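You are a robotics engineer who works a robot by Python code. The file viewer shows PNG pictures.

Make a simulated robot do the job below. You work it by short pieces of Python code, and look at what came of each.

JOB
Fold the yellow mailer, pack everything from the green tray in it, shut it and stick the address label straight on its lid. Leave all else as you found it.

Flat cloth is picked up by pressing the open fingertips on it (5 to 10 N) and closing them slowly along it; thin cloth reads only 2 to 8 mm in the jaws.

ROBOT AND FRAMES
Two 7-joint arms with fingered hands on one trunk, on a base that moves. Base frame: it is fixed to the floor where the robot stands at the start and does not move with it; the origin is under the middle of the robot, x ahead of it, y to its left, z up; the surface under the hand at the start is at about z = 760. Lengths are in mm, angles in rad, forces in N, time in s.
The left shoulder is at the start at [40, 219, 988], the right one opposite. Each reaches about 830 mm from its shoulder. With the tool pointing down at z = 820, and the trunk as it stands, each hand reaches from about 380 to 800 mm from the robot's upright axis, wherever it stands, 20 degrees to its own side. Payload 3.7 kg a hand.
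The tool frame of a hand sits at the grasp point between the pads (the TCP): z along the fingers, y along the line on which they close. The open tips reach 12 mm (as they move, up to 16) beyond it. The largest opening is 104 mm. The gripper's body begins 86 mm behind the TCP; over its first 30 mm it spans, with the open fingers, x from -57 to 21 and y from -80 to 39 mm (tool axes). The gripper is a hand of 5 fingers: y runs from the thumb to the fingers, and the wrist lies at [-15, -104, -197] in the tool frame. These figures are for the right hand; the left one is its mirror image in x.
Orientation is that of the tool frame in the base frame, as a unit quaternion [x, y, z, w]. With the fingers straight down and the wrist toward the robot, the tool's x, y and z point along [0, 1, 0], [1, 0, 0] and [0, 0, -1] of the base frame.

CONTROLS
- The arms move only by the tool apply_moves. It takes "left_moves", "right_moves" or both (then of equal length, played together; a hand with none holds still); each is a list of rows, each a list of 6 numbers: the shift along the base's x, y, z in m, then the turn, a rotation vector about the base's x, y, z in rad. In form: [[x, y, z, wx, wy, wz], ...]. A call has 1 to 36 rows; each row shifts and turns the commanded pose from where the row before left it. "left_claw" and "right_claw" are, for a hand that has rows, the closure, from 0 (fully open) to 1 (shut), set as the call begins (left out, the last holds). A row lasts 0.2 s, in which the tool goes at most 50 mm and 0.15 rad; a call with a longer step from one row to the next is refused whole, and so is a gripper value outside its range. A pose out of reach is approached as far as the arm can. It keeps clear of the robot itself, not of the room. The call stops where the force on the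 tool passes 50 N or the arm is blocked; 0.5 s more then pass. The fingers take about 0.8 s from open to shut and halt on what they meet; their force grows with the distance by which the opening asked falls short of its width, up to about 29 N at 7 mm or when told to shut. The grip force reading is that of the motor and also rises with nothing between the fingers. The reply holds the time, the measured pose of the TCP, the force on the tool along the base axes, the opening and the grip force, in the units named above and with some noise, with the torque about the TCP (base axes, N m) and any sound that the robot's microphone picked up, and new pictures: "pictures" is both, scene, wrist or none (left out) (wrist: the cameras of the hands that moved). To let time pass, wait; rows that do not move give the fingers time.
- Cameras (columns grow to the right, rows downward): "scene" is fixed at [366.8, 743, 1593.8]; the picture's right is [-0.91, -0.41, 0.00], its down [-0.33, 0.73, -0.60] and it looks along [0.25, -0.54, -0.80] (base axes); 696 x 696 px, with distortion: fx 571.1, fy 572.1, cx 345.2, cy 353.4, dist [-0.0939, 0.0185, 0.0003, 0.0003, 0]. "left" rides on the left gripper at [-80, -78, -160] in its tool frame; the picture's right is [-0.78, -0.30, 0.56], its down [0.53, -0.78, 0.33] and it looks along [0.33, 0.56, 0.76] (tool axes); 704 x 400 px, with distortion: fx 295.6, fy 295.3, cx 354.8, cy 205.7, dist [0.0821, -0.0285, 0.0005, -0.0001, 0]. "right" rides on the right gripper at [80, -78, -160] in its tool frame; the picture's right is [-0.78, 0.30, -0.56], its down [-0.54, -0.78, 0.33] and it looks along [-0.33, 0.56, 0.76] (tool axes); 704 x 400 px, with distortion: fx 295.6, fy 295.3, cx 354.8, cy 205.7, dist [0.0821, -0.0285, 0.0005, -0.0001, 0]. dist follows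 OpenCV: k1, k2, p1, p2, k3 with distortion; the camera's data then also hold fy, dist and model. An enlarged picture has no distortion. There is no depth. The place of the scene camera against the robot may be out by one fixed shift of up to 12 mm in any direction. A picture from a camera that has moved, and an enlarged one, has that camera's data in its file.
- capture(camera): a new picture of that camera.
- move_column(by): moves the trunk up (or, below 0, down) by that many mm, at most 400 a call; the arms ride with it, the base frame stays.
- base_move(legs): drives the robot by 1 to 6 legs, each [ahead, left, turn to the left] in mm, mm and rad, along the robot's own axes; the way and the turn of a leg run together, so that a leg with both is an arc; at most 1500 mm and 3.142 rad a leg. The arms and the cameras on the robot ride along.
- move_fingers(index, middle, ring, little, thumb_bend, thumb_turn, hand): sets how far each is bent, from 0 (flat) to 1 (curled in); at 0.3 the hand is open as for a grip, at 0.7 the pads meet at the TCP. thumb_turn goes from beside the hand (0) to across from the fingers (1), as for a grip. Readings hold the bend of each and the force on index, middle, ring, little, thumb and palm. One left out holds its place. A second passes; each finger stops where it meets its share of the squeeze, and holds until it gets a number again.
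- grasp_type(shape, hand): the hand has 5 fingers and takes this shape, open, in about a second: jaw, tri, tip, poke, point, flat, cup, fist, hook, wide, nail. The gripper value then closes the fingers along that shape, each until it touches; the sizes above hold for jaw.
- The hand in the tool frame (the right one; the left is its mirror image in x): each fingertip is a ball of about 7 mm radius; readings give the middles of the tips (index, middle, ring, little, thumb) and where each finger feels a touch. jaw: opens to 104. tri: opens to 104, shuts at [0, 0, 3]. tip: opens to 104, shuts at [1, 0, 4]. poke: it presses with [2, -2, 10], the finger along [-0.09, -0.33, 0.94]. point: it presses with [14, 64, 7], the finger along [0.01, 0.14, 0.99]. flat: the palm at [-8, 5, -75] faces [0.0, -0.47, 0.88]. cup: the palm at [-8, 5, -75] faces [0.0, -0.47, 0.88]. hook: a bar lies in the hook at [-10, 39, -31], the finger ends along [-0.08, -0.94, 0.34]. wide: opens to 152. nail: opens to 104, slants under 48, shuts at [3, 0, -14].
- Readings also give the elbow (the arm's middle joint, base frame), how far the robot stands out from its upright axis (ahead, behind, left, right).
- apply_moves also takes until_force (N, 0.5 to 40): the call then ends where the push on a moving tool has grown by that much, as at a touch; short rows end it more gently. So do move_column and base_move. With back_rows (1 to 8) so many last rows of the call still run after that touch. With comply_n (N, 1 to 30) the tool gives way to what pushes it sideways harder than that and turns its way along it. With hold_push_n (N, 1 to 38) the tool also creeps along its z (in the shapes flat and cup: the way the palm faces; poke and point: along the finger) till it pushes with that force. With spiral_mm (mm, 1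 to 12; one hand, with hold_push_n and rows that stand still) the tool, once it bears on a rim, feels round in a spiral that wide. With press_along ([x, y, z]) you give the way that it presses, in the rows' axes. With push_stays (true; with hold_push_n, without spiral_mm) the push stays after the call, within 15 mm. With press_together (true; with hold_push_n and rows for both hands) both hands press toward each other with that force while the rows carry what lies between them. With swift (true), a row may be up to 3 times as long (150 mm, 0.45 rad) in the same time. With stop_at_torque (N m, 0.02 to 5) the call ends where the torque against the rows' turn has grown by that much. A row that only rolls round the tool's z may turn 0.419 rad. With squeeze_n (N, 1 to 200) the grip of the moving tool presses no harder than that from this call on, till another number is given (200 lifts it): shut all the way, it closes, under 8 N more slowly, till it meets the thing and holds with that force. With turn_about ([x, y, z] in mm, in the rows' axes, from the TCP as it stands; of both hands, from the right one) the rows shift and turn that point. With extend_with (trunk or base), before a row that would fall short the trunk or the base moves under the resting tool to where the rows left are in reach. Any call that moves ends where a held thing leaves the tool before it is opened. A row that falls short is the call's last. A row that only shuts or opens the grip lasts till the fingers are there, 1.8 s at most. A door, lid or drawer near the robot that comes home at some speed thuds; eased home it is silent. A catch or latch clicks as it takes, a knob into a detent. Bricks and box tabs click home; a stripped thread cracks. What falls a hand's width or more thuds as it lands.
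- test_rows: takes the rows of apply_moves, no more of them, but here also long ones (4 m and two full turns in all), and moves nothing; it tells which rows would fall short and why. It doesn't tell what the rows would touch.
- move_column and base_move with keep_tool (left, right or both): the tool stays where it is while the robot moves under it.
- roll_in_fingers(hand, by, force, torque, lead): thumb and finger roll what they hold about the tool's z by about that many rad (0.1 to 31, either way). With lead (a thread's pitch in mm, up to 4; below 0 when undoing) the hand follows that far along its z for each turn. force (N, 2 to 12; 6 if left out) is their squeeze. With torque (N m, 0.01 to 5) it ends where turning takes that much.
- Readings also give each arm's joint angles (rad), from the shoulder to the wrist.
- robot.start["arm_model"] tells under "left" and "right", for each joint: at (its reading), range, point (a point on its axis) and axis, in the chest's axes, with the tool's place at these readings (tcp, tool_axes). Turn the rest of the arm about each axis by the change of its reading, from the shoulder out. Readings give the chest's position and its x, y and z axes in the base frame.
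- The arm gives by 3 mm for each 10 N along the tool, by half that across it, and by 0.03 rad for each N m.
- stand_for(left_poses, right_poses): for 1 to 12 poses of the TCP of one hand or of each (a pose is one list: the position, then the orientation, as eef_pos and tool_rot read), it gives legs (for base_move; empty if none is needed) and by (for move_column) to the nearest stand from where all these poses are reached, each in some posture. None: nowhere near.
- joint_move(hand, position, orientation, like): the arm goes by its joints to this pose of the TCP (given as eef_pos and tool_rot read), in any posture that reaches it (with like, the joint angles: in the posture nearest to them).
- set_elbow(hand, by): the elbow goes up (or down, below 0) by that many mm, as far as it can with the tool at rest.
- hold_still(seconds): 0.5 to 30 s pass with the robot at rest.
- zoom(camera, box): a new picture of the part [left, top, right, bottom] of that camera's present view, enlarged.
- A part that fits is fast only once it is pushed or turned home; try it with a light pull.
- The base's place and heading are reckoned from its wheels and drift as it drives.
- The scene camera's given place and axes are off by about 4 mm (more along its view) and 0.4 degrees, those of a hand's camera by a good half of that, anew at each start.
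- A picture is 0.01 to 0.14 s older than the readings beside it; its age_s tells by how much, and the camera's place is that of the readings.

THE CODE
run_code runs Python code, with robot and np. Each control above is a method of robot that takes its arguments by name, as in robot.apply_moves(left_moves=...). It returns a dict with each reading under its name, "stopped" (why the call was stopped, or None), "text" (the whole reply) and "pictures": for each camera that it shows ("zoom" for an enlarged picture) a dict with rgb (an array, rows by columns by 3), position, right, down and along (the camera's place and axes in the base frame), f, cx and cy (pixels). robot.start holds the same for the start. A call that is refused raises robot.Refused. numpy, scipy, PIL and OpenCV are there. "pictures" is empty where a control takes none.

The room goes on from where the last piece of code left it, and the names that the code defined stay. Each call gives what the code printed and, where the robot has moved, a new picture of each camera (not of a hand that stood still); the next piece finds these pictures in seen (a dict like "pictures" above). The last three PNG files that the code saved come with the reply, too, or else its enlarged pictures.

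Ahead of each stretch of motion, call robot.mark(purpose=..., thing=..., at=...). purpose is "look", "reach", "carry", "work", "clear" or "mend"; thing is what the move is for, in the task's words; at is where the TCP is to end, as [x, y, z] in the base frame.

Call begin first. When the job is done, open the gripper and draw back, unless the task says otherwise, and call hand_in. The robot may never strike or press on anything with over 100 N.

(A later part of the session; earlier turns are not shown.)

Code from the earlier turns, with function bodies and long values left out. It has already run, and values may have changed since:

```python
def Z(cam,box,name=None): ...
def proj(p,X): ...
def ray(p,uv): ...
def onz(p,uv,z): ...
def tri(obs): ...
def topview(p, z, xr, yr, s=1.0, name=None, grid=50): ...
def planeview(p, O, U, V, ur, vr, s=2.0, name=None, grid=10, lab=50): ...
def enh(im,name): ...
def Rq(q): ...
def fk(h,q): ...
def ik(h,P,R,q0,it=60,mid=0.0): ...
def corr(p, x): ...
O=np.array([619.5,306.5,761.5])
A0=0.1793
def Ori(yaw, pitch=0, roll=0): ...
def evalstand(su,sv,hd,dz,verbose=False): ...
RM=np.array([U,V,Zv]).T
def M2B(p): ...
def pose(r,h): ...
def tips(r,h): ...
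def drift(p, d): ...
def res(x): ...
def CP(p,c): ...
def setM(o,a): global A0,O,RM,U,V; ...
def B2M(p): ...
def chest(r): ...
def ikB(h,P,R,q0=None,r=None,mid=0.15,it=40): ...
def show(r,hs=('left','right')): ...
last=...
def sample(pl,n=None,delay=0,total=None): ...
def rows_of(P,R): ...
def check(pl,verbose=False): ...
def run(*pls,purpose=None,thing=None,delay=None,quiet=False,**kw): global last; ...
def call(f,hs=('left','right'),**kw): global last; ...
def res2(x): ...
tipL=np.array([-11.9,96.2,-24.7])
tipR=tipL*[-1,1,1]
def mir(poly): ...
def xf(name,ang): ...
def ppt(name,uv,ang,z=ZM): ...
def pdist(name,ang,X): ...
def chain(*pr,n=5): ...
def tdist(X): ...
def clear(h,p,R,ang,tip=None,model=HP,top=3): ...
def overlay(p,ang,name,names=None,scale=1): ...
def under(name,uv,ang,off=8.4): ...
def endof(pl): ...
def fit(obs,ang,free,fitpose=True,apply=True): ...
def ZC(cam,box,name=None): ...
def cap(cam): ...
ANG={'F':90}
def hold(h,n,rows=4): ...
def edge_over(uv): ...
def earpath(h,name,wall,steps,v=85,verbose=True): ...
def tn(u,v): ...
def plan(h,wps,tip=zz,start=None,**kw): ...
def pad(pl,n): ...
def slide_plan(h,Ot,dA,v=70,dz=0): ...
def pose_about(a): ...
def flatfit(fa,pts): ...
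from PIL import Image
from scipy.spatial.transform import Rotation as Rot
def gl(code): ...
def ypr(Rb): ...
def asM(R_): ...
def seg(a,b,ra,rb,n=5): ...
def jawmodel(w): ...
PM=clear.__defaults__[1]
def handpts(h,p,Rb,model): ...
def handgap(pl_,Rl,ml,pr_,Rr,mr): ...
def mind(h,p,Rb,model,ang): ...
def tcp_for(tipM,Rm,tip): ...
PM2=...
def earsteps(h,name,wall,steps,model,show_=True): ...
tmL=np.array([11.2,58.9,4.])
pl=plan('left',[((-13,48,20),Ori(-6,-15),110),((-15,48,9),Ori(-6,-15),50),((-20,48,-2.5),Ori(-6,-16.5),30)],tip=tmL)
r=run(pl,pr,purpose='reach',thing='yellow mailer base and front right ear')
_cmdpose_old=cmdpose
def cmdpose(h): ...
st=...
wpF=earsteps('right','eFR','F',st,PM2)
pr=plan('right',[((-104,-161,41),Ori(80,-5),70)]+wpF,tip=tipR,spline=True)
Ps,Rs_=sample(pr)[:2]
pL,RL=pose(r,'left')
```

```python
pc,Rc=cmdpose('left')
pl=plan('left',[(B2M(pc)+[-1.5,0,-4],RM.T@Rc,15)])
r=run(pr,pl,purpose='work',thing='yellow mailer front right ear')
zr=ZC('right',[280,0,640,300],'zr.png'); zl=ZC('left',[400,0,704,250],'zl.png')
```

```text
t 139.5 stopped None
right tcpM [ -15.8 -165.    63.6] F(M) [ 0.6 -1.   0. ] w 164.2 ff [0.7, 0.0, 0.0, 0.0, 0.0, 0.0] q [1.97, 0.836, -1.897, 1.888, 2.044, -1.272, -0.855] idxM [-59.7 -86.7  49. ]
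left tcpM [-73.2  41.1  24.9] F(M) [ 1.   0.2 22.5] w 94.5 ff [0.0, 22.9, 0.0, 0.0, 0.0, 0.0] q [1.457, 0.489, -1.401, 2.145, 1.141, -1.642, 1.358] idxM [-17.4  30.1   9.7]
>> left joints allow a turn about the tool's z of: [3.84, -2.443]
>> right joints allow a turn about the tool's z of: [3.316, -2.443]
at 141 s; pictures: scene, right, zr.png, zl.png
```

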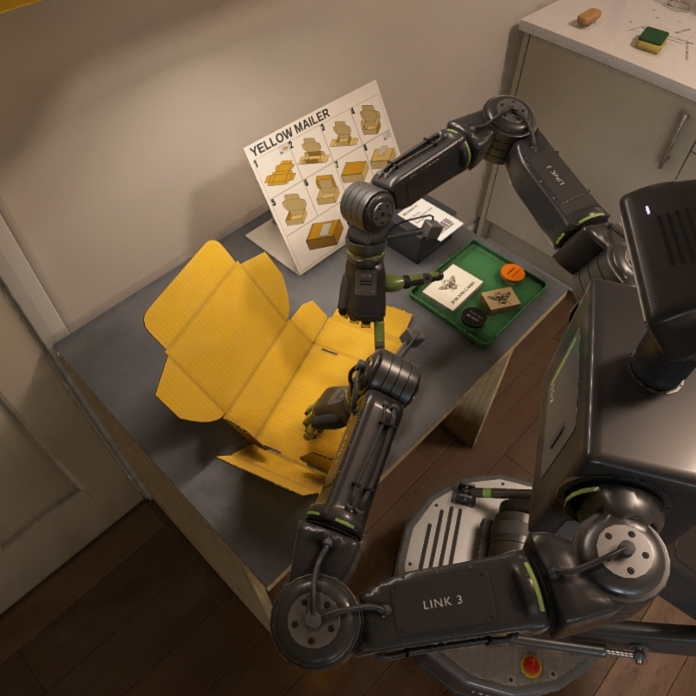

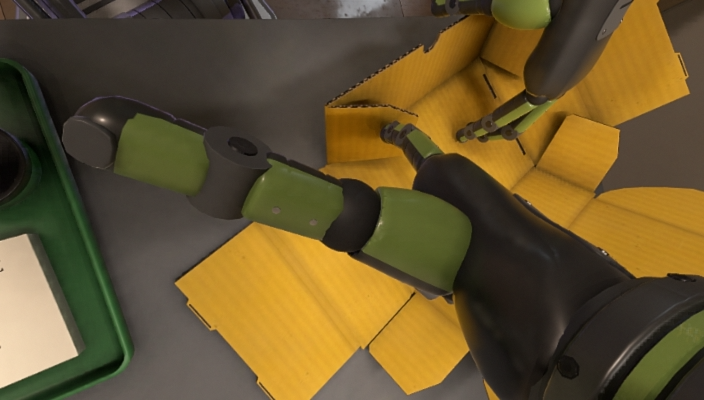

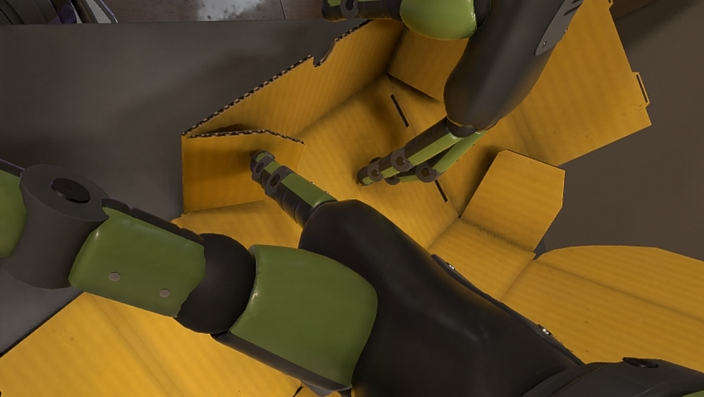

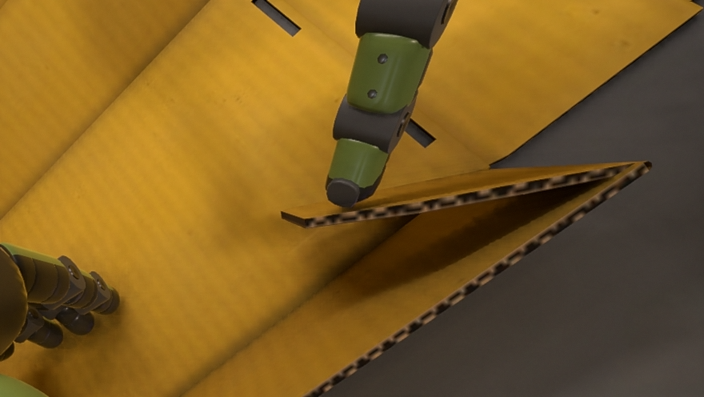

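```python
obs=[(zl,'eFR',(-124.2,-181.8),-1.3,(305,223)),(zl,'eFR',(-81.5,-181.8),-1.3,(283,214)),(zl,'F',(-140.3,-112.4),-1.3,(648,165)),(zr,'eFR',(-124.2,-181.8),-1.3,(303,142)),(zr,'F',(-140.3,-112.4),-1.3,(185,136))]
A_=dict(ANG,F=62,eFR=145); fit(obs,A_,['F','eFR'],fitpose=False,apply=False)
ANG.update(F=A_['F'],eFR=A_['eFR']); print(ANG)
Ar=dict(ANG,F=64,eFR=82)
st=[(125,63,45,46,108,-20,70),(100,64,45,46,104,-18,70),(80,64,45,46,100,-16,80)]
wp=earsteps('right','eFR','F',st,PM2)
wp+=[((-36,-168,62),Ori(96,-12),140),((20,-200,58),Ori(94,-6),170),((85,-204,40),Ori(92,2),150),((124,-196,31),Ori(90,6),100),((130,-176,31),Ori(90,7),70),((122,-162,31),Ori(89,7),60)]
stB=[(12,48,47,46,88,6,60),(30,52,46,45,87,3,70),(50,55,46,45,84,-3,70),(75,54,44,46,78,-10,70),(100,50,42,47,74,-16,70),(125,45,38,47,70,-20,70),(150,42,35,47,68,-20,60)]
wpB=earsteps('right','eBR','B',stB,PM2)
pr=plan('right',wp+wpB,tip=tipR,spline=True); check(pr)
Ps,Rs_=sample(pr)[:2]; pL,RL=pose(r,'left')
# obstacles: card stand face, dispenser
SA,SB,ST=np.array([789,19,760.]),np.array([663,-314,760.]),np.array([912,-26,997.])
sn=np.cross(SB-SA,ST-SA); sn/=np.linalg.norm(sn); sn*=-np.sign(sn[0]); print(sn)
def standgap(X): return ((X[:,:3]-SA)@sn-X[:,3]).min()
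for p_,R_ in zip(Ps,Rs_):
    R_=asM(R_); X=handpts('right',p_,R_,PM2)
    print(np.round(B2M(p_+R_@tipR)),'gap %.0f'%handgap(pL,RL,jawmodel(104),p_,R_,PM2),'stand %.0f'%standgap(X),'minz(y<-80) %.0f'%min([9999]+[x[2]-x[3] for x in X if x[1]-x[3]<-80]),mind('right',p_,R_,PM2,Ar))
print(M2B(wpB[-1][0]))
```

```text
shift(M) [0. 0. 0.] turn deg 0.0 {'F': 59.3, 'eFR': 150.1} res mm [ 1.4 -0.   1.   0.2  0.1 -0.4  1.   0.3 -0.2  0.3]
{'F': 62, 'eFL': 83.45071629860084, 'B': 44.871324295473975, 'lid': 8.116514437089533, 'eBL': 73.42676466372791, 'dL': 3.2020382112770704, 'oL': 45.55609441360681, 'bL': 10.499367853227186, 'iL': 5, 'eFR': 145}
125 63 [-57. -93.  58.] index/eFR 0 index/F 34 index/base 51
100 64 [ -52. -113.   60.] index/eFR 0 index/F 38 index/base 53
80 64 [ -55. -129.   58.] index/eFR 0 index/F 38 index/oR 51
12 48 [ 105. -159.   35.] index/eBR -4 index/z0 30 index/dR 37
30 52 [  91. -156.   44.] index/eBR 0 index/B 37 index/dR 38
50 55 [  77. -148.   53.] index/eBR 0 index/B 37 index/dR 39
75 54 [  66. -132.   59.] index/eBR 0 index/B 38 index/dR 45
100 50 [  65. -113.   62.] index/eBR 0 index/B 39 index/lid 47
125 45 [ 71. -92.  56.] index/eBR 0 index/B 35 index/lid 44
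150 42 [ 80. -76.  45.] index/eBR 0 index/B 22 index/lid 37
  (cmdpose off by 5 mm 4.2 deg with no load: using measured)
right rows 26 margin 0.52 err 0.0 elbow z 936
every row is in reach
right fingertips at the last pose, as now bent (base frame): [[701.0, 205.0, 804.0], [681.0, 125.0, 873.0], [694.0, 119.0, 879.0], [706.0, 116.0, 882.0], [564.0, 145.0, 916.0]]
[-0.8  0.3  0.5]
[-64. -78.  54.] gap 99 stand 220 minz(y<-80) 9999 rest/eFR 17 index/F 26 index/base 47
[-59. -89.  57.] gap 107 stand 215 minz(y<-80) 9999 index/eFR 9 index/F 31 index/base 50
[ -54. -101.   59.] gap 117 stand 209 minz(y<-80) 9999 index/eFR -0 index/F 37 index/base 52
[ -52. -115.   60.] gap 130 stand 204 minz(y<-80) 9999 index/eFR -8 index/F 38 index/base 53
[ -55. -130.   58.] gap 145 stand 201 minz(y<-80) 9999 index/eFR 3 index/F 39 index/oR 51
[ -48. -153.   60.] gap 166 stand 188 minz(y<-80) 9999 index/eFR 25 index/oR 53 index/z0 56
[ -29. -174.   63.] gap 185 stand 167 minz(y<-80) 971 index/eFR 44 index/oR 56 index/bR 56
[  -2. -192.   62.] gap 205 stand 135 minz(y<-80) 938 index/iR 55 index/bR 55 index/oR 55
[  28. -202.   56.] gap 216 stand 103 minz(y<-80) 894 index/iR 49 index/bR 50 index/z0 52
[  56. -204.   48.] gap 223 stand 73 minz(y<-80) 878 index/iR 41 index/bR 43 index/z0 44
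[  83. -204.   41.] gap 231 stand 44 minz(y<-80) 862 index/eBR 24 index/iR 35 index/z0 36
[ 102. -204.   35.] gap 239 stand 23 minz(y<-80) 852 index/eBR 15 index/z0 31 index/iR 40
[ 120. -199.   31.] gap 242 stand 6 minz(y<-80) 843 index/eBR 12 index/z0 27 index/oR 49
[ 129. -188.   31.] gap 237 stand 0 minz(y<-80) 839 index/eBR 12 index/z0 26 index/dR 52
[ 130. -175.   31.] gap 226 stand 2 minz(y<-80) 838 index/eBR 10 index/z0 27 index/dR 42
[ 125. -164.   31.] gap 215 stand 12 minz(y<-80) 863 index/eBR 3 index/z0 27 index/dR 35
[ 114. -160.   32.] gap 205 stand 26 minz(y<-80) 865 index/eBR -8 index/z0 27 index/dR 35
[ 103. -159.   35.] gap 199 stand 41 minz(y<-80) 872 index/eBR -2 index/z0 31 index/oR 38
[  92. -156.   43.] gap 191 stand 58 minz(y<-80) 887 index/eBR 11 index/z0 39 index/oR 39
[  82. -151.   50.] gap 182 stand 78 minz(y<-80) 927 index/eBR 23 index/B 42 index/oR 44
[  72. -143.   56.] gap 171 stand 97 minz(y<-80) 947 index/eBR 34 index/B 44 index/oR 49
[  66. -131.   59.] gap 158 stand 116 minz(y<-80) 9999 index/eBR 41 index/B 44 index/oR 52
[  64. -118.   62.] gap 146 stand 128 minz(y<-80) 9999 index/eBR 43 index/B 44 index/lid 53
[  66. -105.   61.] gap 135 stand 134 minz(y<-80) 9999 index/B 41 index/eBR 42 index/lid 50
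[ 70. -92.  56.] gap 119 stand 137 minz(y<-80) 9999 index/B 35 index/eBR 40 index/lid 45
[ 75. -83.  51.] gap 113 stand 134 minz(y<-80) 9999 index/B 28 index/eBR 38 index/lid 39
[ 80. -76.  45.] gap 109 stand 131 minz(y<-80) 9999 index/B 21 index/lid 35 rest/dR 37
[692.3 212.6 807.6]
at 144 s; pictures: scene
```

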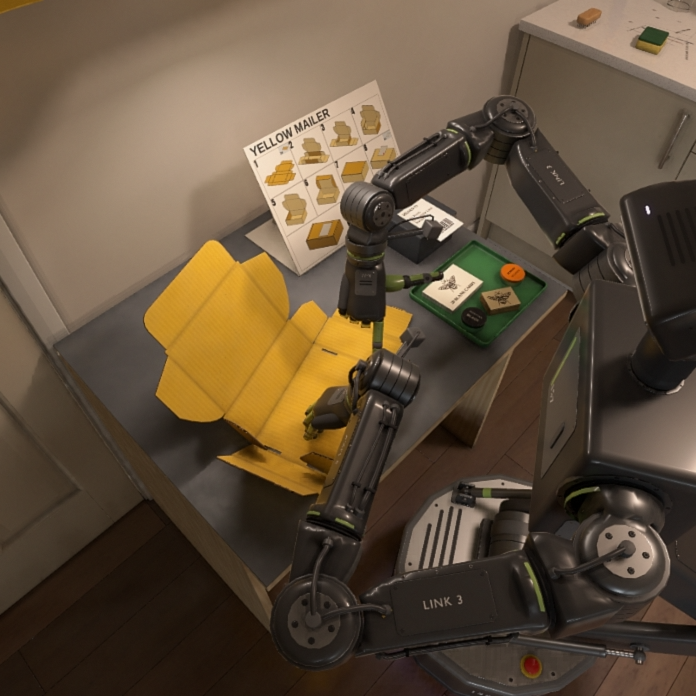

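```python
ANG.update(F=60,eFR=150)
st=[(125,62,45,46,108,-20,70),(100,63,45,46,104,-20,70),(80,64,45,46,100,-20,80)]
wp=earsteps('right','eFR','F',st,PM2,False)
wp+=[((-36,-158,64),Ori(96,-22),140),((30,-178,68),Ori(90,-24),190),((100,-180,63),Ori(86,-25),160),((130,-168,48),Ori(84,-25),90),((133,-150,32),Ori(84,-25),60)]
def touchB(e,w,t,y,p):
    An=dict(ANG,eBR=e,B=w); print(e,w,t,mind('right',M2B(tcp_for(t,Ori(y,p),tipR)),RM@Ori(y,p),PM2,An)); return (np.array(t,float),Ori(y,p),60)
wpB=[touchB(10,48,(118,-147,35),84,-25),touchB(30,52,(96,-149,44),83,-24)]
stB=[(50,55,46,44,81,-23,70),(75,54,44,46,78,-22,70),(100,50,42,47,74,-21,70),(125,45,38,47,70,-20,70),(150,42,35,47,68,-20,60)]
wpB+=earsteps('right','eBR','B',stB,PM2)
pr=plan('right',wp+wpB,tip=tipR,spline=True); check(pr)
Ps,Rs_=sample(pr)[:2]
for p_,R_ in zip(Ps,Rs_):
    R_=asM(R_); X=handpts('right',p_,R_,PM2)
    print(np.round(B2M(p_+R_@tipR)),'gap %.0f'%handgap(pL,RL,jawmodel(104),p_,R_,PM2),'stand %.0f'%standgap(X),mind('right',p_,R_,PM2,Ar))
```

```text
10 48 (118, -147, 35) index/eBR -2 rest/dR 11 index/B 27
30 52 (96, -149, 44) index/eBR -5 rest/dR 22 index/B 30
50 55 [  77. -147.   53.] index/eBR -0 rest/dR 32 index/B 36
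75 54 [  66. -132.   59.] index/eBR 0 index/B 38 rest/dR 40
100 50 [  65. -113.   62.] index/eBR 0 index/B 39 index/lid 47
125 45 [ 71. -92.  56.] index/eBR 0 index/B 35 index/lid 44
150 42 [ 80. -76.  45.] index/eBR 0 index/B 22 index/lid 37
right rows 25 margin 0.46 err 0.0 elbow z 1007
every row is in reach
right fingertips at the last pose, as now bent (base frame): [[686.0, 223.0, 812.0], [681.0, 125.0, 873.0], [694.0, 119.0, 878.0], [706.0, 116.0, 882.0], [564.0, 145.0, 916.0]]
[-64. -78.  54.] gap 99 stand 220 rest/eFR 17 index/F 26 index/base 47
[-59. -89.  57.] gap 107 stand 216 index/eFR 9 index/F 31 index/base 50
[ -55. -102.   60.] gap 118 stand 211 index/eFR -1 index/F 36 index/base 53
[ -53. -116.   60.] gap 129 stand 207 index/eFR -8 index/F 37 index/oR 53
[ -54. -133.   58.] gap 141 stand 204 index/eFR 5 index/F 40 index/oR 51
[ -41. -154.   63.] gap 161 stand 191 index/eFR 25 index/oR 56 index/z0 58
[ -13. -170.   67.] gap 181 stand 168 index/eFR 43 index/oR 60 index/bR 62
[  24. -177.   68.] gap 193 stand 139 index/oR 61 index/bR 61 index/iR 62
[  56. -180.   68.] gap 202 stand 113 index/eBR 53 index/oR 61 index/bR 61
[  88. -181.   65.] gap 213 stand 88 index/eBR 30 index/dR 56 index/oR 59
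[ 108. -179.   61.] gap 219 stand 71 index/eBR 17 index/dR 41 index/z0 57
[ 124. -173.   54.] gap 222 stand 57 index/eBR 10 index/dR 30 index/z0 50
[ 132. -165.   45.] gap 219 stand 49 index/eBR 7 index/dR 23 index/z0 41
[ 135. -157.   37.] gap 215 stand 45 index/eBR 8 index/dR 18 index/z0 33
[ 131. -149.   32.] gap 205 stand 49 index/eBR 3 rest/dR 12 index/z0 27
[ 119. -147.   35.] gap 197 stand 60 index/eBR -8 rest/dR 14 index/B 27
[ 108. -148.   39.] gap 191 stand 71 index/eBR -4 rest/dR 22 index/B 27
[  97. -149.   43.] gap 187 stand 82 index/eBR 7 index/B 31 index/dR 32
[  85. -149.   49.] gap 182 stand 95 index/eBR 20 index/B 38 index/dR 42
[  73. -144.   55.] gap 173 stand 110 index/eBR 32 index/B 43 index/oR 48
[  66. -133.   59.] gap 160 stand 123 index/eBR 40 index/B 44 index/oR 52
[  64. -119.   61.] gap 147 stand 132 index/eBR 43 index/B 44 index/lid 54
[  66. -106.   61.] gap 133 stand 136 index/B 41 index/eBR 42 index/lid 50
[ 70. -93.  57.] gap 120 stand 137 index/B 36 index/eBR 40 index/lid 45
[ 75. -83.  51.] gap 113 stand 135 index/B 28 index/eBR 38 index/lid 39
[ 80. -76.  45.] gap 109 stand 131 index/B 21 index/lid 35 rest/dR 37
at 147 s; pictures: scene, right
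```

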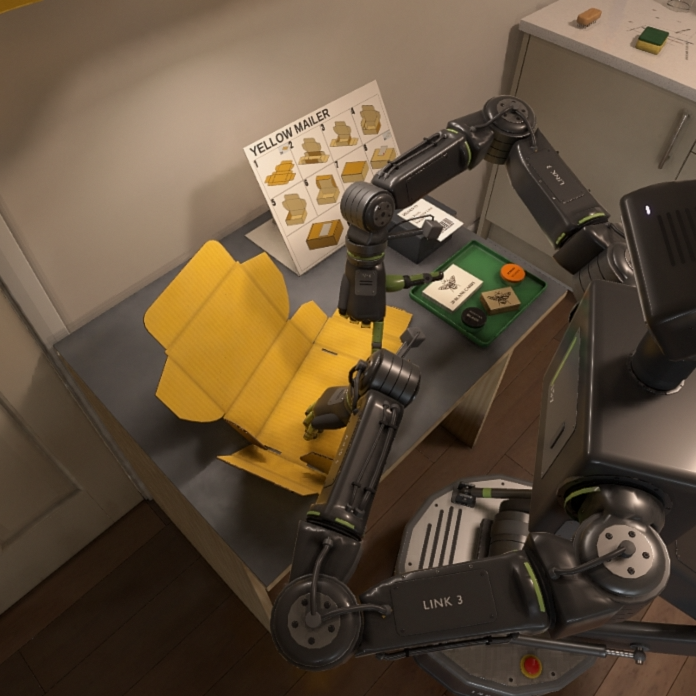

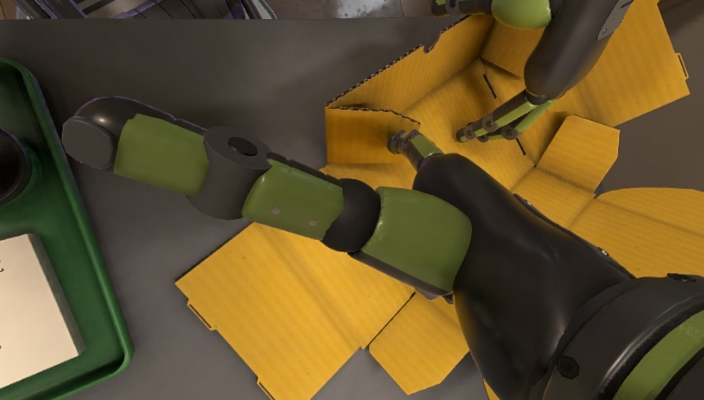

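```python
wp[-2]=((132,-169,49),Ori(84,-25),90); wp[-1]=((134,-150,32),Ori(83,-25),60)
pr=plan('right',wp+wpB,tip=tipR,spline=True)
r=run(pr,purpose='work',thing='yellow mailer back right ear')
show(r,('left',))
z1=ZC('scene',[130,220,470,560],'z1.png'); zl=cap('left'); Image.fromarray(zl['rgb']).save('zl.png')
```

```text
t 156.3 stopped None
right tcpM [  54.4 -172.2   53.2] F(M) [ 0.2 -0.6  0.7] w 164.1 ff [0.7, 0.1, 0.0, 0.0, 0.1, 0.0] q [1.99, 0.794, -1.998, 1.7, 1.916, -1.131, -0.243] idxM [ 74.1 -64.5  49.7]
>> right joints allow a turn about the tool's z of: [3.316, -1.92]
t 156.3 stopped None
left tcpM [-74.8  42.9  25.8] F(M) [-1.4  1.2 24. ] w 94.9 ff [0.0, 24.0, 0.0, 0.1, 0.1, 0.0] q [1.463, 0.487, -1.396, 2.149, 1.148, -1.646, 1.36] idxM [-19.   31.9  10.7]
>> right joints allow a turn about the tool's z of: [3.316, -1.92]
at 158 s; pictures: scene, right, z1.png, zl.png
```

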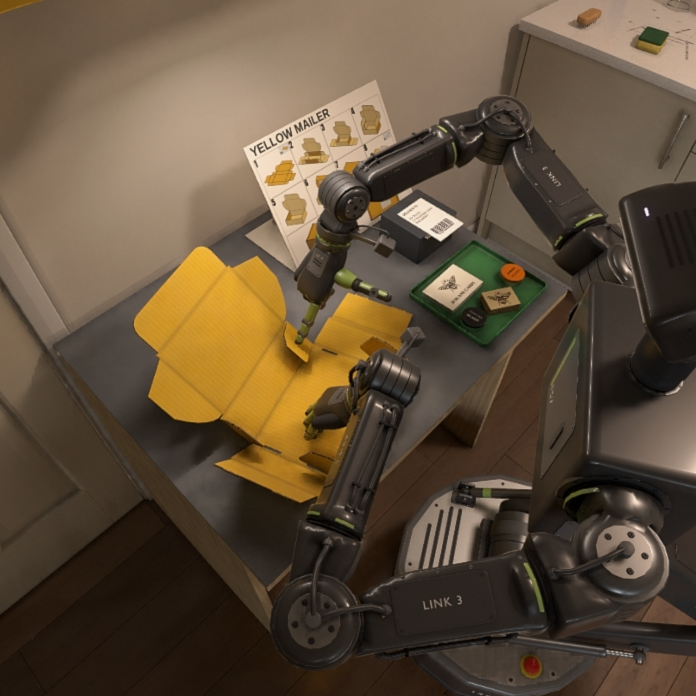

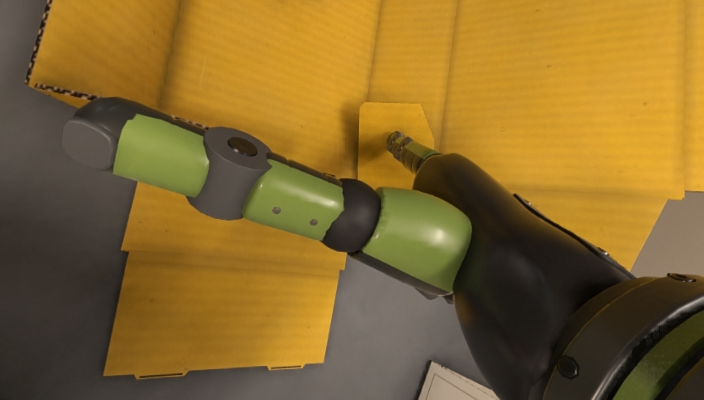

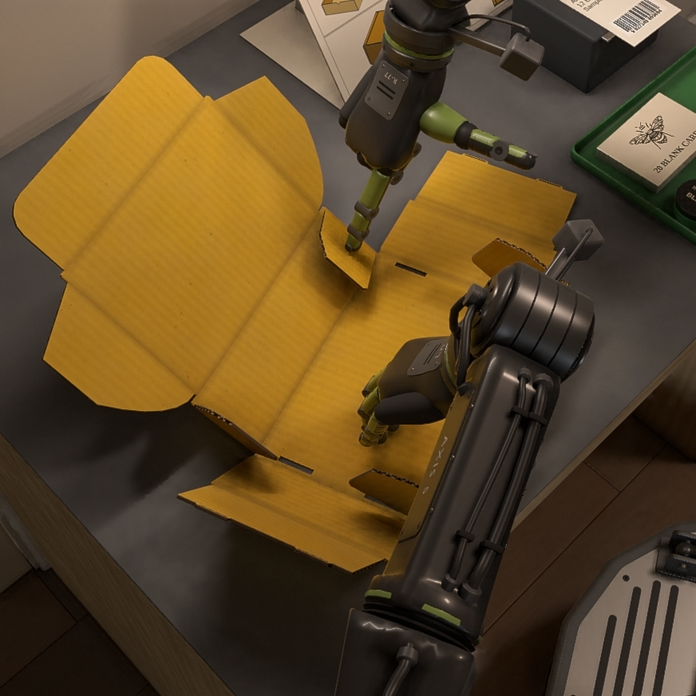

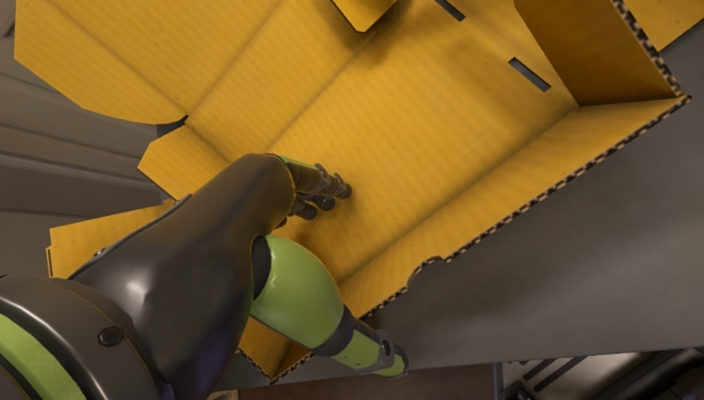

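```python
ANG.update(B=38,eBR=146,F=62,eFR=83,oL=38)
st=[(125,39,38,47,70,-19,70),(100,41,41,47,74,-15,70),(78,42,42,46,78,-10,80)]
wp=earsteps('right','eBR','B',st,PM2)
PALM=np.array([-8,5,-75.])
Rf=Ori(90,28)
tip_h=tcp_for((62,-120,128),Rf,PALM)+Rf@tipR; print(tip_h)
wp+=[((76,-138,82),Ori(82,0),90),((64,-105,116),Ori(87,15),130),(tip_h,Rf,130)]
pr=plan('right',wp,tip=tipR,spline=True); check(pr)
Ps,Rs_=sample(pr)[:2]; pL,RL=pose(r,'left'); Ar=dict(ANG,eBR=80,B=42)
ok=True
for p_,R_ in zip(Ps,Rs_):
    R_=asM(R_); X=handpts('right',p_,R_,PM2); g=handgap(pL,RL,jawmodel(104),p_,R_,PM2); ok&=g>25 and standgap(X)>25
    print(np.round(B2M(p_+R_@tipR)),ypr(R_),'gap %.0f'%g,'stand %.0f'%standgap(X),mind('right',p_,R_,PM2,Ar))
if ok:
    r=run(pr,purpose='reach',thing='yellow mailer right ears')
    if r['stopped'] is None:
        r=call('grasp_type',hs=('right',),shape='flat',hand='right'); print(r['right_fingertips'],r['right_bend'])
z1=ZC('scene',[130,220,470,560],'z1.png')
```

```text
125 39 [ 77. -92.  56.] index/eBR 0 index/B 35 index/lid 44
100 41 [  74. -113.   62.] index/eBR 0 index/B 39 index/lid 47
78 42 [  77. -130.   59.] index/eBR 0 index/B 38 index/dR 46
[ 42.1 -15.9 126.4]
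  (cmdpose off by 8 mm 5.0 deg with no load: using measured)
right rows 13 margin 0.61 err 0.0 elbow z 912
every row is in reach
right fingertips at the last pose, as now bent (base frame): [[651.0, 273.0, 893.0], [676.0, 166.0, 870.0], [691.0, 161.0, 873.0], [703.0, 160.0, 877.0], [560.0, 117.0, 881.0]]
[ 80. -76.  44.] [ 68.1 -19.9  -0.1] gap 113 stand 130 rest/eBR 11 index/B 21 index/lid 36
[ 78. -85.  51.] [ 69.2 -19.4  -0. ] gap 120 stand 131 index/eBR 8 index/B 28 index/lid 39
[ 76. -96.  58.] [ 70.7 -18.3   0. ] gap 131 stand 131 index/eBR 2 index/B 35 index/lid 43
[  74. -108.   62.] [ 73.1 -15.9   0. ] gap 143 stand 126 index/eBR -7 index/B 39 index/lid 46
[  75. -121.   60.] [ 75.9 -12.7   0. ] gap 156 stand 115 index/eBR -7 index/B 37 index/dR 46
[  77. -134.   62.] [79.  -7.6  0.1] gap 168 stand 103 index/eBR 5 index/B 42 index/dR 47
[  76. -138.   78.] [81.4 -1.5  0. ] gap 174 stand 103 index/eBR 7 index/dR 54 index/B 54
[  73. -133.   96.] [83.4  4.3  0.1] gap 172 stand 109 index/eBR 9 index/dR 65 index/B 68
[  68. -118.  110.] [85.6 10.9  0.1] gap 158 stand 112 index/eBR 20 rest/dR 60 index/lid 79
[ 62. -97. 119.] [87.3 16.2  0. ] gap 139 stand 109 index/eBR 35 rest/dR 53 rest/B 85
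[ 56. -74. 124.] [88.  19.5  0.1] gap 118 stand 113 rest/eBR 29 rest/dR 51 rest/lid 72
[ 50. -51. 126.] [88.8 22.9  0.1] gap 98 stand 114 rest/eBR 15 rest/dR 52 rest/lid 60
[ 45. -28. 127.] [89.6 26.2  0. ] gap 80 stand 115 rest/eBR 7 rest/dR 53 rest/lid 53
[ 42. -16. 126.] [90. 28.  0.] gap 71 stand 115 rest/eBR 7 rest/dR 52 rest/lid 53
t 164.2 stopped None
right tcpM [ 54.4 -89.9  56.7] F(M) [ 0.1 -0.  -0.6] w 168.6 ff [0.0, 0.0, 0.0, 0.1, 0.0, 0.0] q [1.47, 0.976, -1.559, 1.656, 2.522, -0.808, -1.211] idxM [ 42.  -15.5 126.3]
>> right joints allow a turn about the tool's z of: [0.524, -2.443]
t 165.5 stopped None
right tcpM [ 54.7 -89.8  56.6] F(M) [ 0.   0.6 -0.5] w 0.1 ff [0.0, 0.1, 0.0, 0.1, 0.0, 0.0] q [1.47, 0.976, -1.559, 1.656, 2.522, -0.808, -1.213] idxM [ 42.9 -16.  122.1]
[[11.7, 95.8, -23.6], [-10.7, 97.8, -11.5], [-34.6, 91.5, -18.8], [-55.7, 66.5, -27.9], [43.5, 54.4, -47.2]] [0.0, 0.06, 0.05, 0.15, 0.33, 0.07]
at 166 s; pictures: scene, right, z1.png
```

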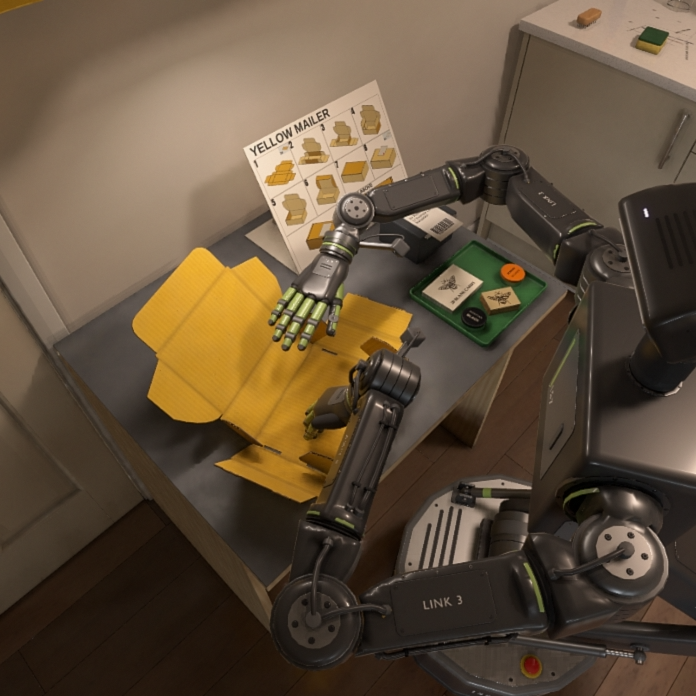

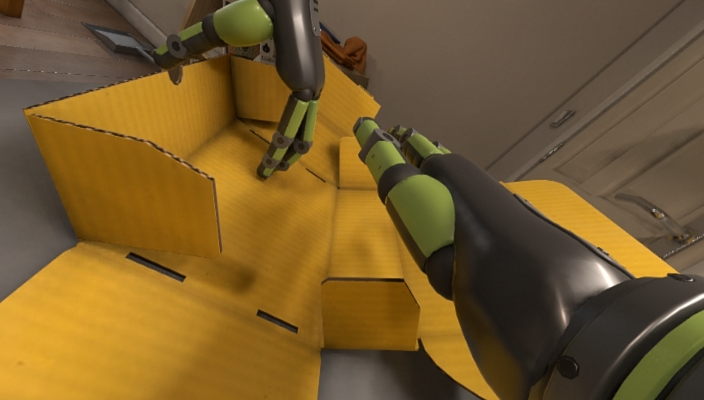

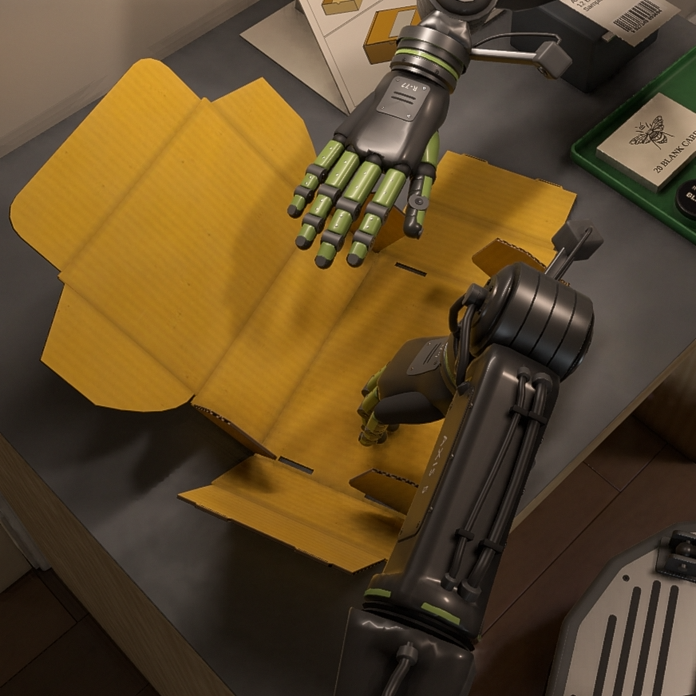

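```python
zr=ZC('right',[0,30,480,400],'zr.png'); zl=cap('left'); Image.fromarray(zl['rgb']).save('zl.png')
z2=ZC('scene',[255,225,385,355],'z2.png')
```

```text
at 170 s; pictures: zr.png, zl.png, z2.png
```

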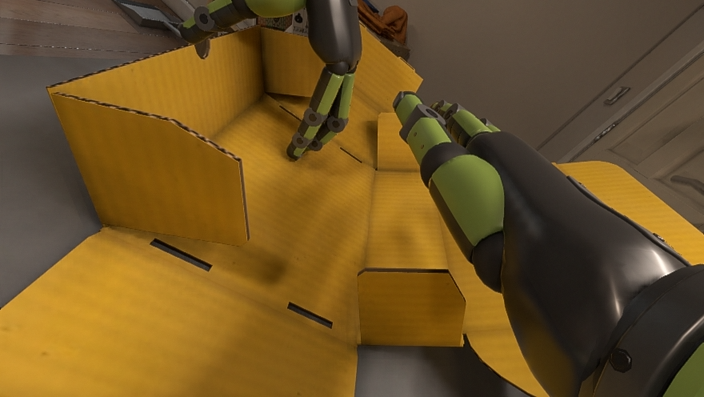

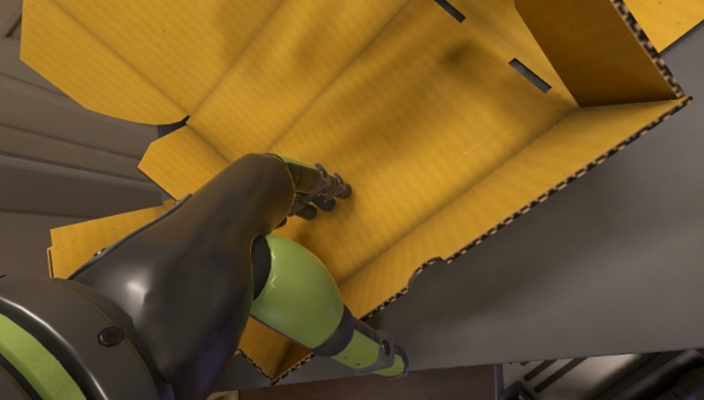

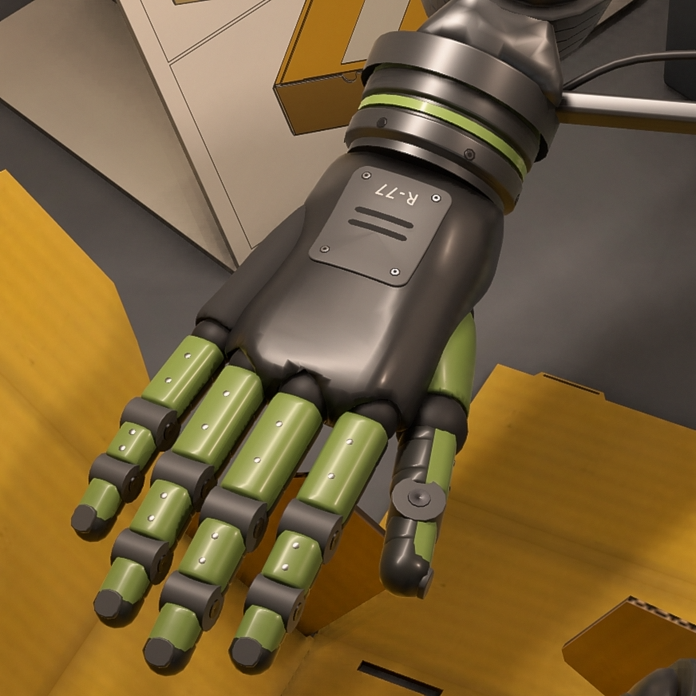

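```python
obs=[(zr,'base',(39.1,-108.75),0,(310.5,315)),(zr,'base',(-39.1,-108.75),0,(181,255)),(zr,'F',(-140.3,-112.4),-1.3,(50,91)),(zr,'eFR',(-137.2,-157),-1.3,(175,121)),(zr,'eFR',(-124.2,-181.8),-1.3,(242,160)),(zr,'eFR',(-77.6,-178.5),-2.6,(245,241)),
(zr,'eBR',(124.2,-181.8),-1.3,(448,271)),(zr,'eBR',(81.5,-181.8),-1.3,(364,270)),(zr,'eBR',(137.2,-157),-1.3,(465,302)),(zr,'eBR',(140.3,-112.4),-2.6,(461,346)),
(z1,'iR',(68.5,-255.9),0,(448,152)),(z1,'lid',(286.6,-105.1),0,(205,98)),(z1,'lid',(286.6,105.1),0,(58,278)),(z1,'dL',(260,163.4),0,(41,360)),(z1,'dR',(260,-163.4),0,(262,78)),(z1,'base',(39.1,108.75),0,(295,464)),(z1,'base',(39.1,-108.75),0,(410,269)),
(z1,'iL',(68.5,255.9),-1.3,(178,496)),(z1,'oL',(75.4,183.5),-1.3,(210,484)),(z1,'eFL',(-124.2,181.8),-1.3,(372,470)),(z1,'eBL',(124.2,181.8),-1.3,(234,431))]
ANG.update(eBR=78)
fit(obs,ANG,['B','eBL','lid','oL','bL','F','eFL','eFR','eBR'],fitpose=True,apply=True); print(ANG,O,np.degrees(A0))
show(r)
```

```text
shift(M) [0.4 0.6 0. ] turn deg 0.2 {'B': 39.1, 'eBL': 70.5, 'lid': 5.2, 'oL': 40.0, 'bL': 12.7, 'F': 60.1, 'eFL': 83.3, 'eFR': 89.3, 'eBR': 85.8} res mm [ 0.7  0.2  1.2  0.4  0.6  1.2  0.2 -0.6  0.4 -0.9 -0.7  0.8 -1.4 -0.  -1.4  0.7  0.  -0.9  0.6 -0.6  0.1 -0.4  0.1  0.   0.2  0.4 -0.  -0.3 -0.6 -0.9  1.4  0.7  1.3
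  0.6 -0.3 -0.1  1.6  0.4  0.4  0.2 -2.7 -2.1]
{'F': 60.14040696431195, 'eFL': 83.34423718492437, 'B': 39.09574995147446, 'lid': 5.23884598522544, 'eBL': 70.48948097860799, 'dL': 3.2020382112770704, 'oL': 40.042856902096915, 'bL': 12.722672993900606, 'iL': 5, 'eFR': 89.34815040818256, 'eBR': 85.81756964373629} [612.8 288.8 762.6] 0.35046438917464473
t 165.5 stopped None
left tcpM [-74.6  42.3  25.5] F(M) [-0.2  0.6 23.9] w 95.0 ff [0.0, 23.7, 0.0, 0.0, 0.0, 0.0] q [1.47, 0.489, -1.4, 2.147, 1.155, -1.642, 1.361] idxM [-18.9  31.1  10.4]
right tcpM [ 54.  -90.5  56.6] F(M) [ 0.   0.6 -0.5] w 0.1 ff [0.0, 0.1, 0.0, 0.1, 0.0, 0.0] q [1.47, 0.976, -1.559, 1.656, 2.522, -0.808, -1.213] idxM [ 42.5 -16.7 122.1]
at 170 s; pictures: none, as the robot has not moved
```

```python
tmL=np.array([11.3,40.6,4.])
pl=plan('left',[((-27,50,14),Ori(-4,-7),45),((-22.5,50,9),Ori(-3,-4),35),((-27,50,-5),Ori(-3,-6.5),35),((-26,50,-5),Ori(-3,-29.5),30)],tip=tmL,wmax=0.45)
check(pl)
Ps,Rs_=sample(pl)[:2]; pR,RR=pose(r,'right')
FM={'f':np.vstack([seg((-x0,31,-72),(-x1,y1,z1_),9,7,8) for x0,x1,y1,z1_ in [(14,12,96,-24),(-5,-11,98,-12),(-23,-35,92,-19),(-42,-56,67,-28)]]),'thumb':seg((-20,-20,-93),(-43,54,-47),11,8,8),'rest':PM['rest'][:24]}
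for p_,R_ in zip(Ps,Rs_):
    R_=asM(R_); print(np.round(B2M(p_+R_@tmL),1),np.round(B2M(p_+R_@np.array([0,-40.5,2.7])),1),'gap %.0f'%handgap(p_,R_,jawmodel(66),pR,RR,FM))
r=run(pl,purpose='work',thing='yellow mailer front wall',left_claw=0.365)
print([np.round(B2M(t),1) for t in tips(r,'left')], r['left_touch'])
zr=ZC('right',[0,30,480,400],'zr.png')
```

```text
left rows 10 margin 0.29 err 0.0 elbow z 965
every row is in reach
left fingertips at the last pose, as now bent (base frame): [[602.0, 321.0, 750.0], [603.0, 338.0, 749.0], [606.0, 353.0, 751.0], [612.0, 369.0, 768.0], [501.0, 332.0, 810.0]]
[-39.1  49.3  -0.9] [-117.5   46.1   22.5] gap 75
[-33.6  49.6   5.9] [-113.4   45.3   23.8] gap 73
[-28.1  49.9  12.6] [-108.9   44.5   24.9] gap 71
[-23.4  50.   10. ] [-104.6   43.2   17.8] gap 72
[-24.2  50.    3.8] [-105.3   42.9   12.1] gap 74
[-26.2  50.   -2.7] [-107.2   42.9    7.2] gap 77
[-26.9  50.   -5. ] [-107.1   42.9    9.9] gap 74
[-26.6  50.   -5. ] [-105.3   42.8   16.8] gap 68
[-26.4  50.   -5. ] [-102.9   42.7   23.5] gap 63
[-26.2  50.   -5. ] [-99.9  42.5  30. ] gap 59
[-26.  50.  -5.] [-96.4  42.4  36.1] gap 53
t 175.3 stopped None
left tcpM [-60.1  41.7  19. ] F(M) [-0.1  0.4  0.2] w 24.7 ff [1.2, 0.0, 0.0, 0.0, 1.1, 0.1] q [1.45, 0.408, -1.365, 1.854, 1.391, -1.705, 1.215] idxM [-47.4  35.    6.2]
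>> left joints allow a turn about the tool's z of: [2.443, -1.571]
[array([-47.4,  35. ,   6.2]), array([-45.2,  51.7,   7.1]), array([-47. ,  68.2,  11.9]), array([-38.3,  83.5,  21.5]), array([-81.1,  42.4,  27.1])] [[-5.5, 18.1, 11.6], None, None, None, [-0.3, -26.0, -38.8]]
at 175 s; pictures: scene, left, zr.png
```

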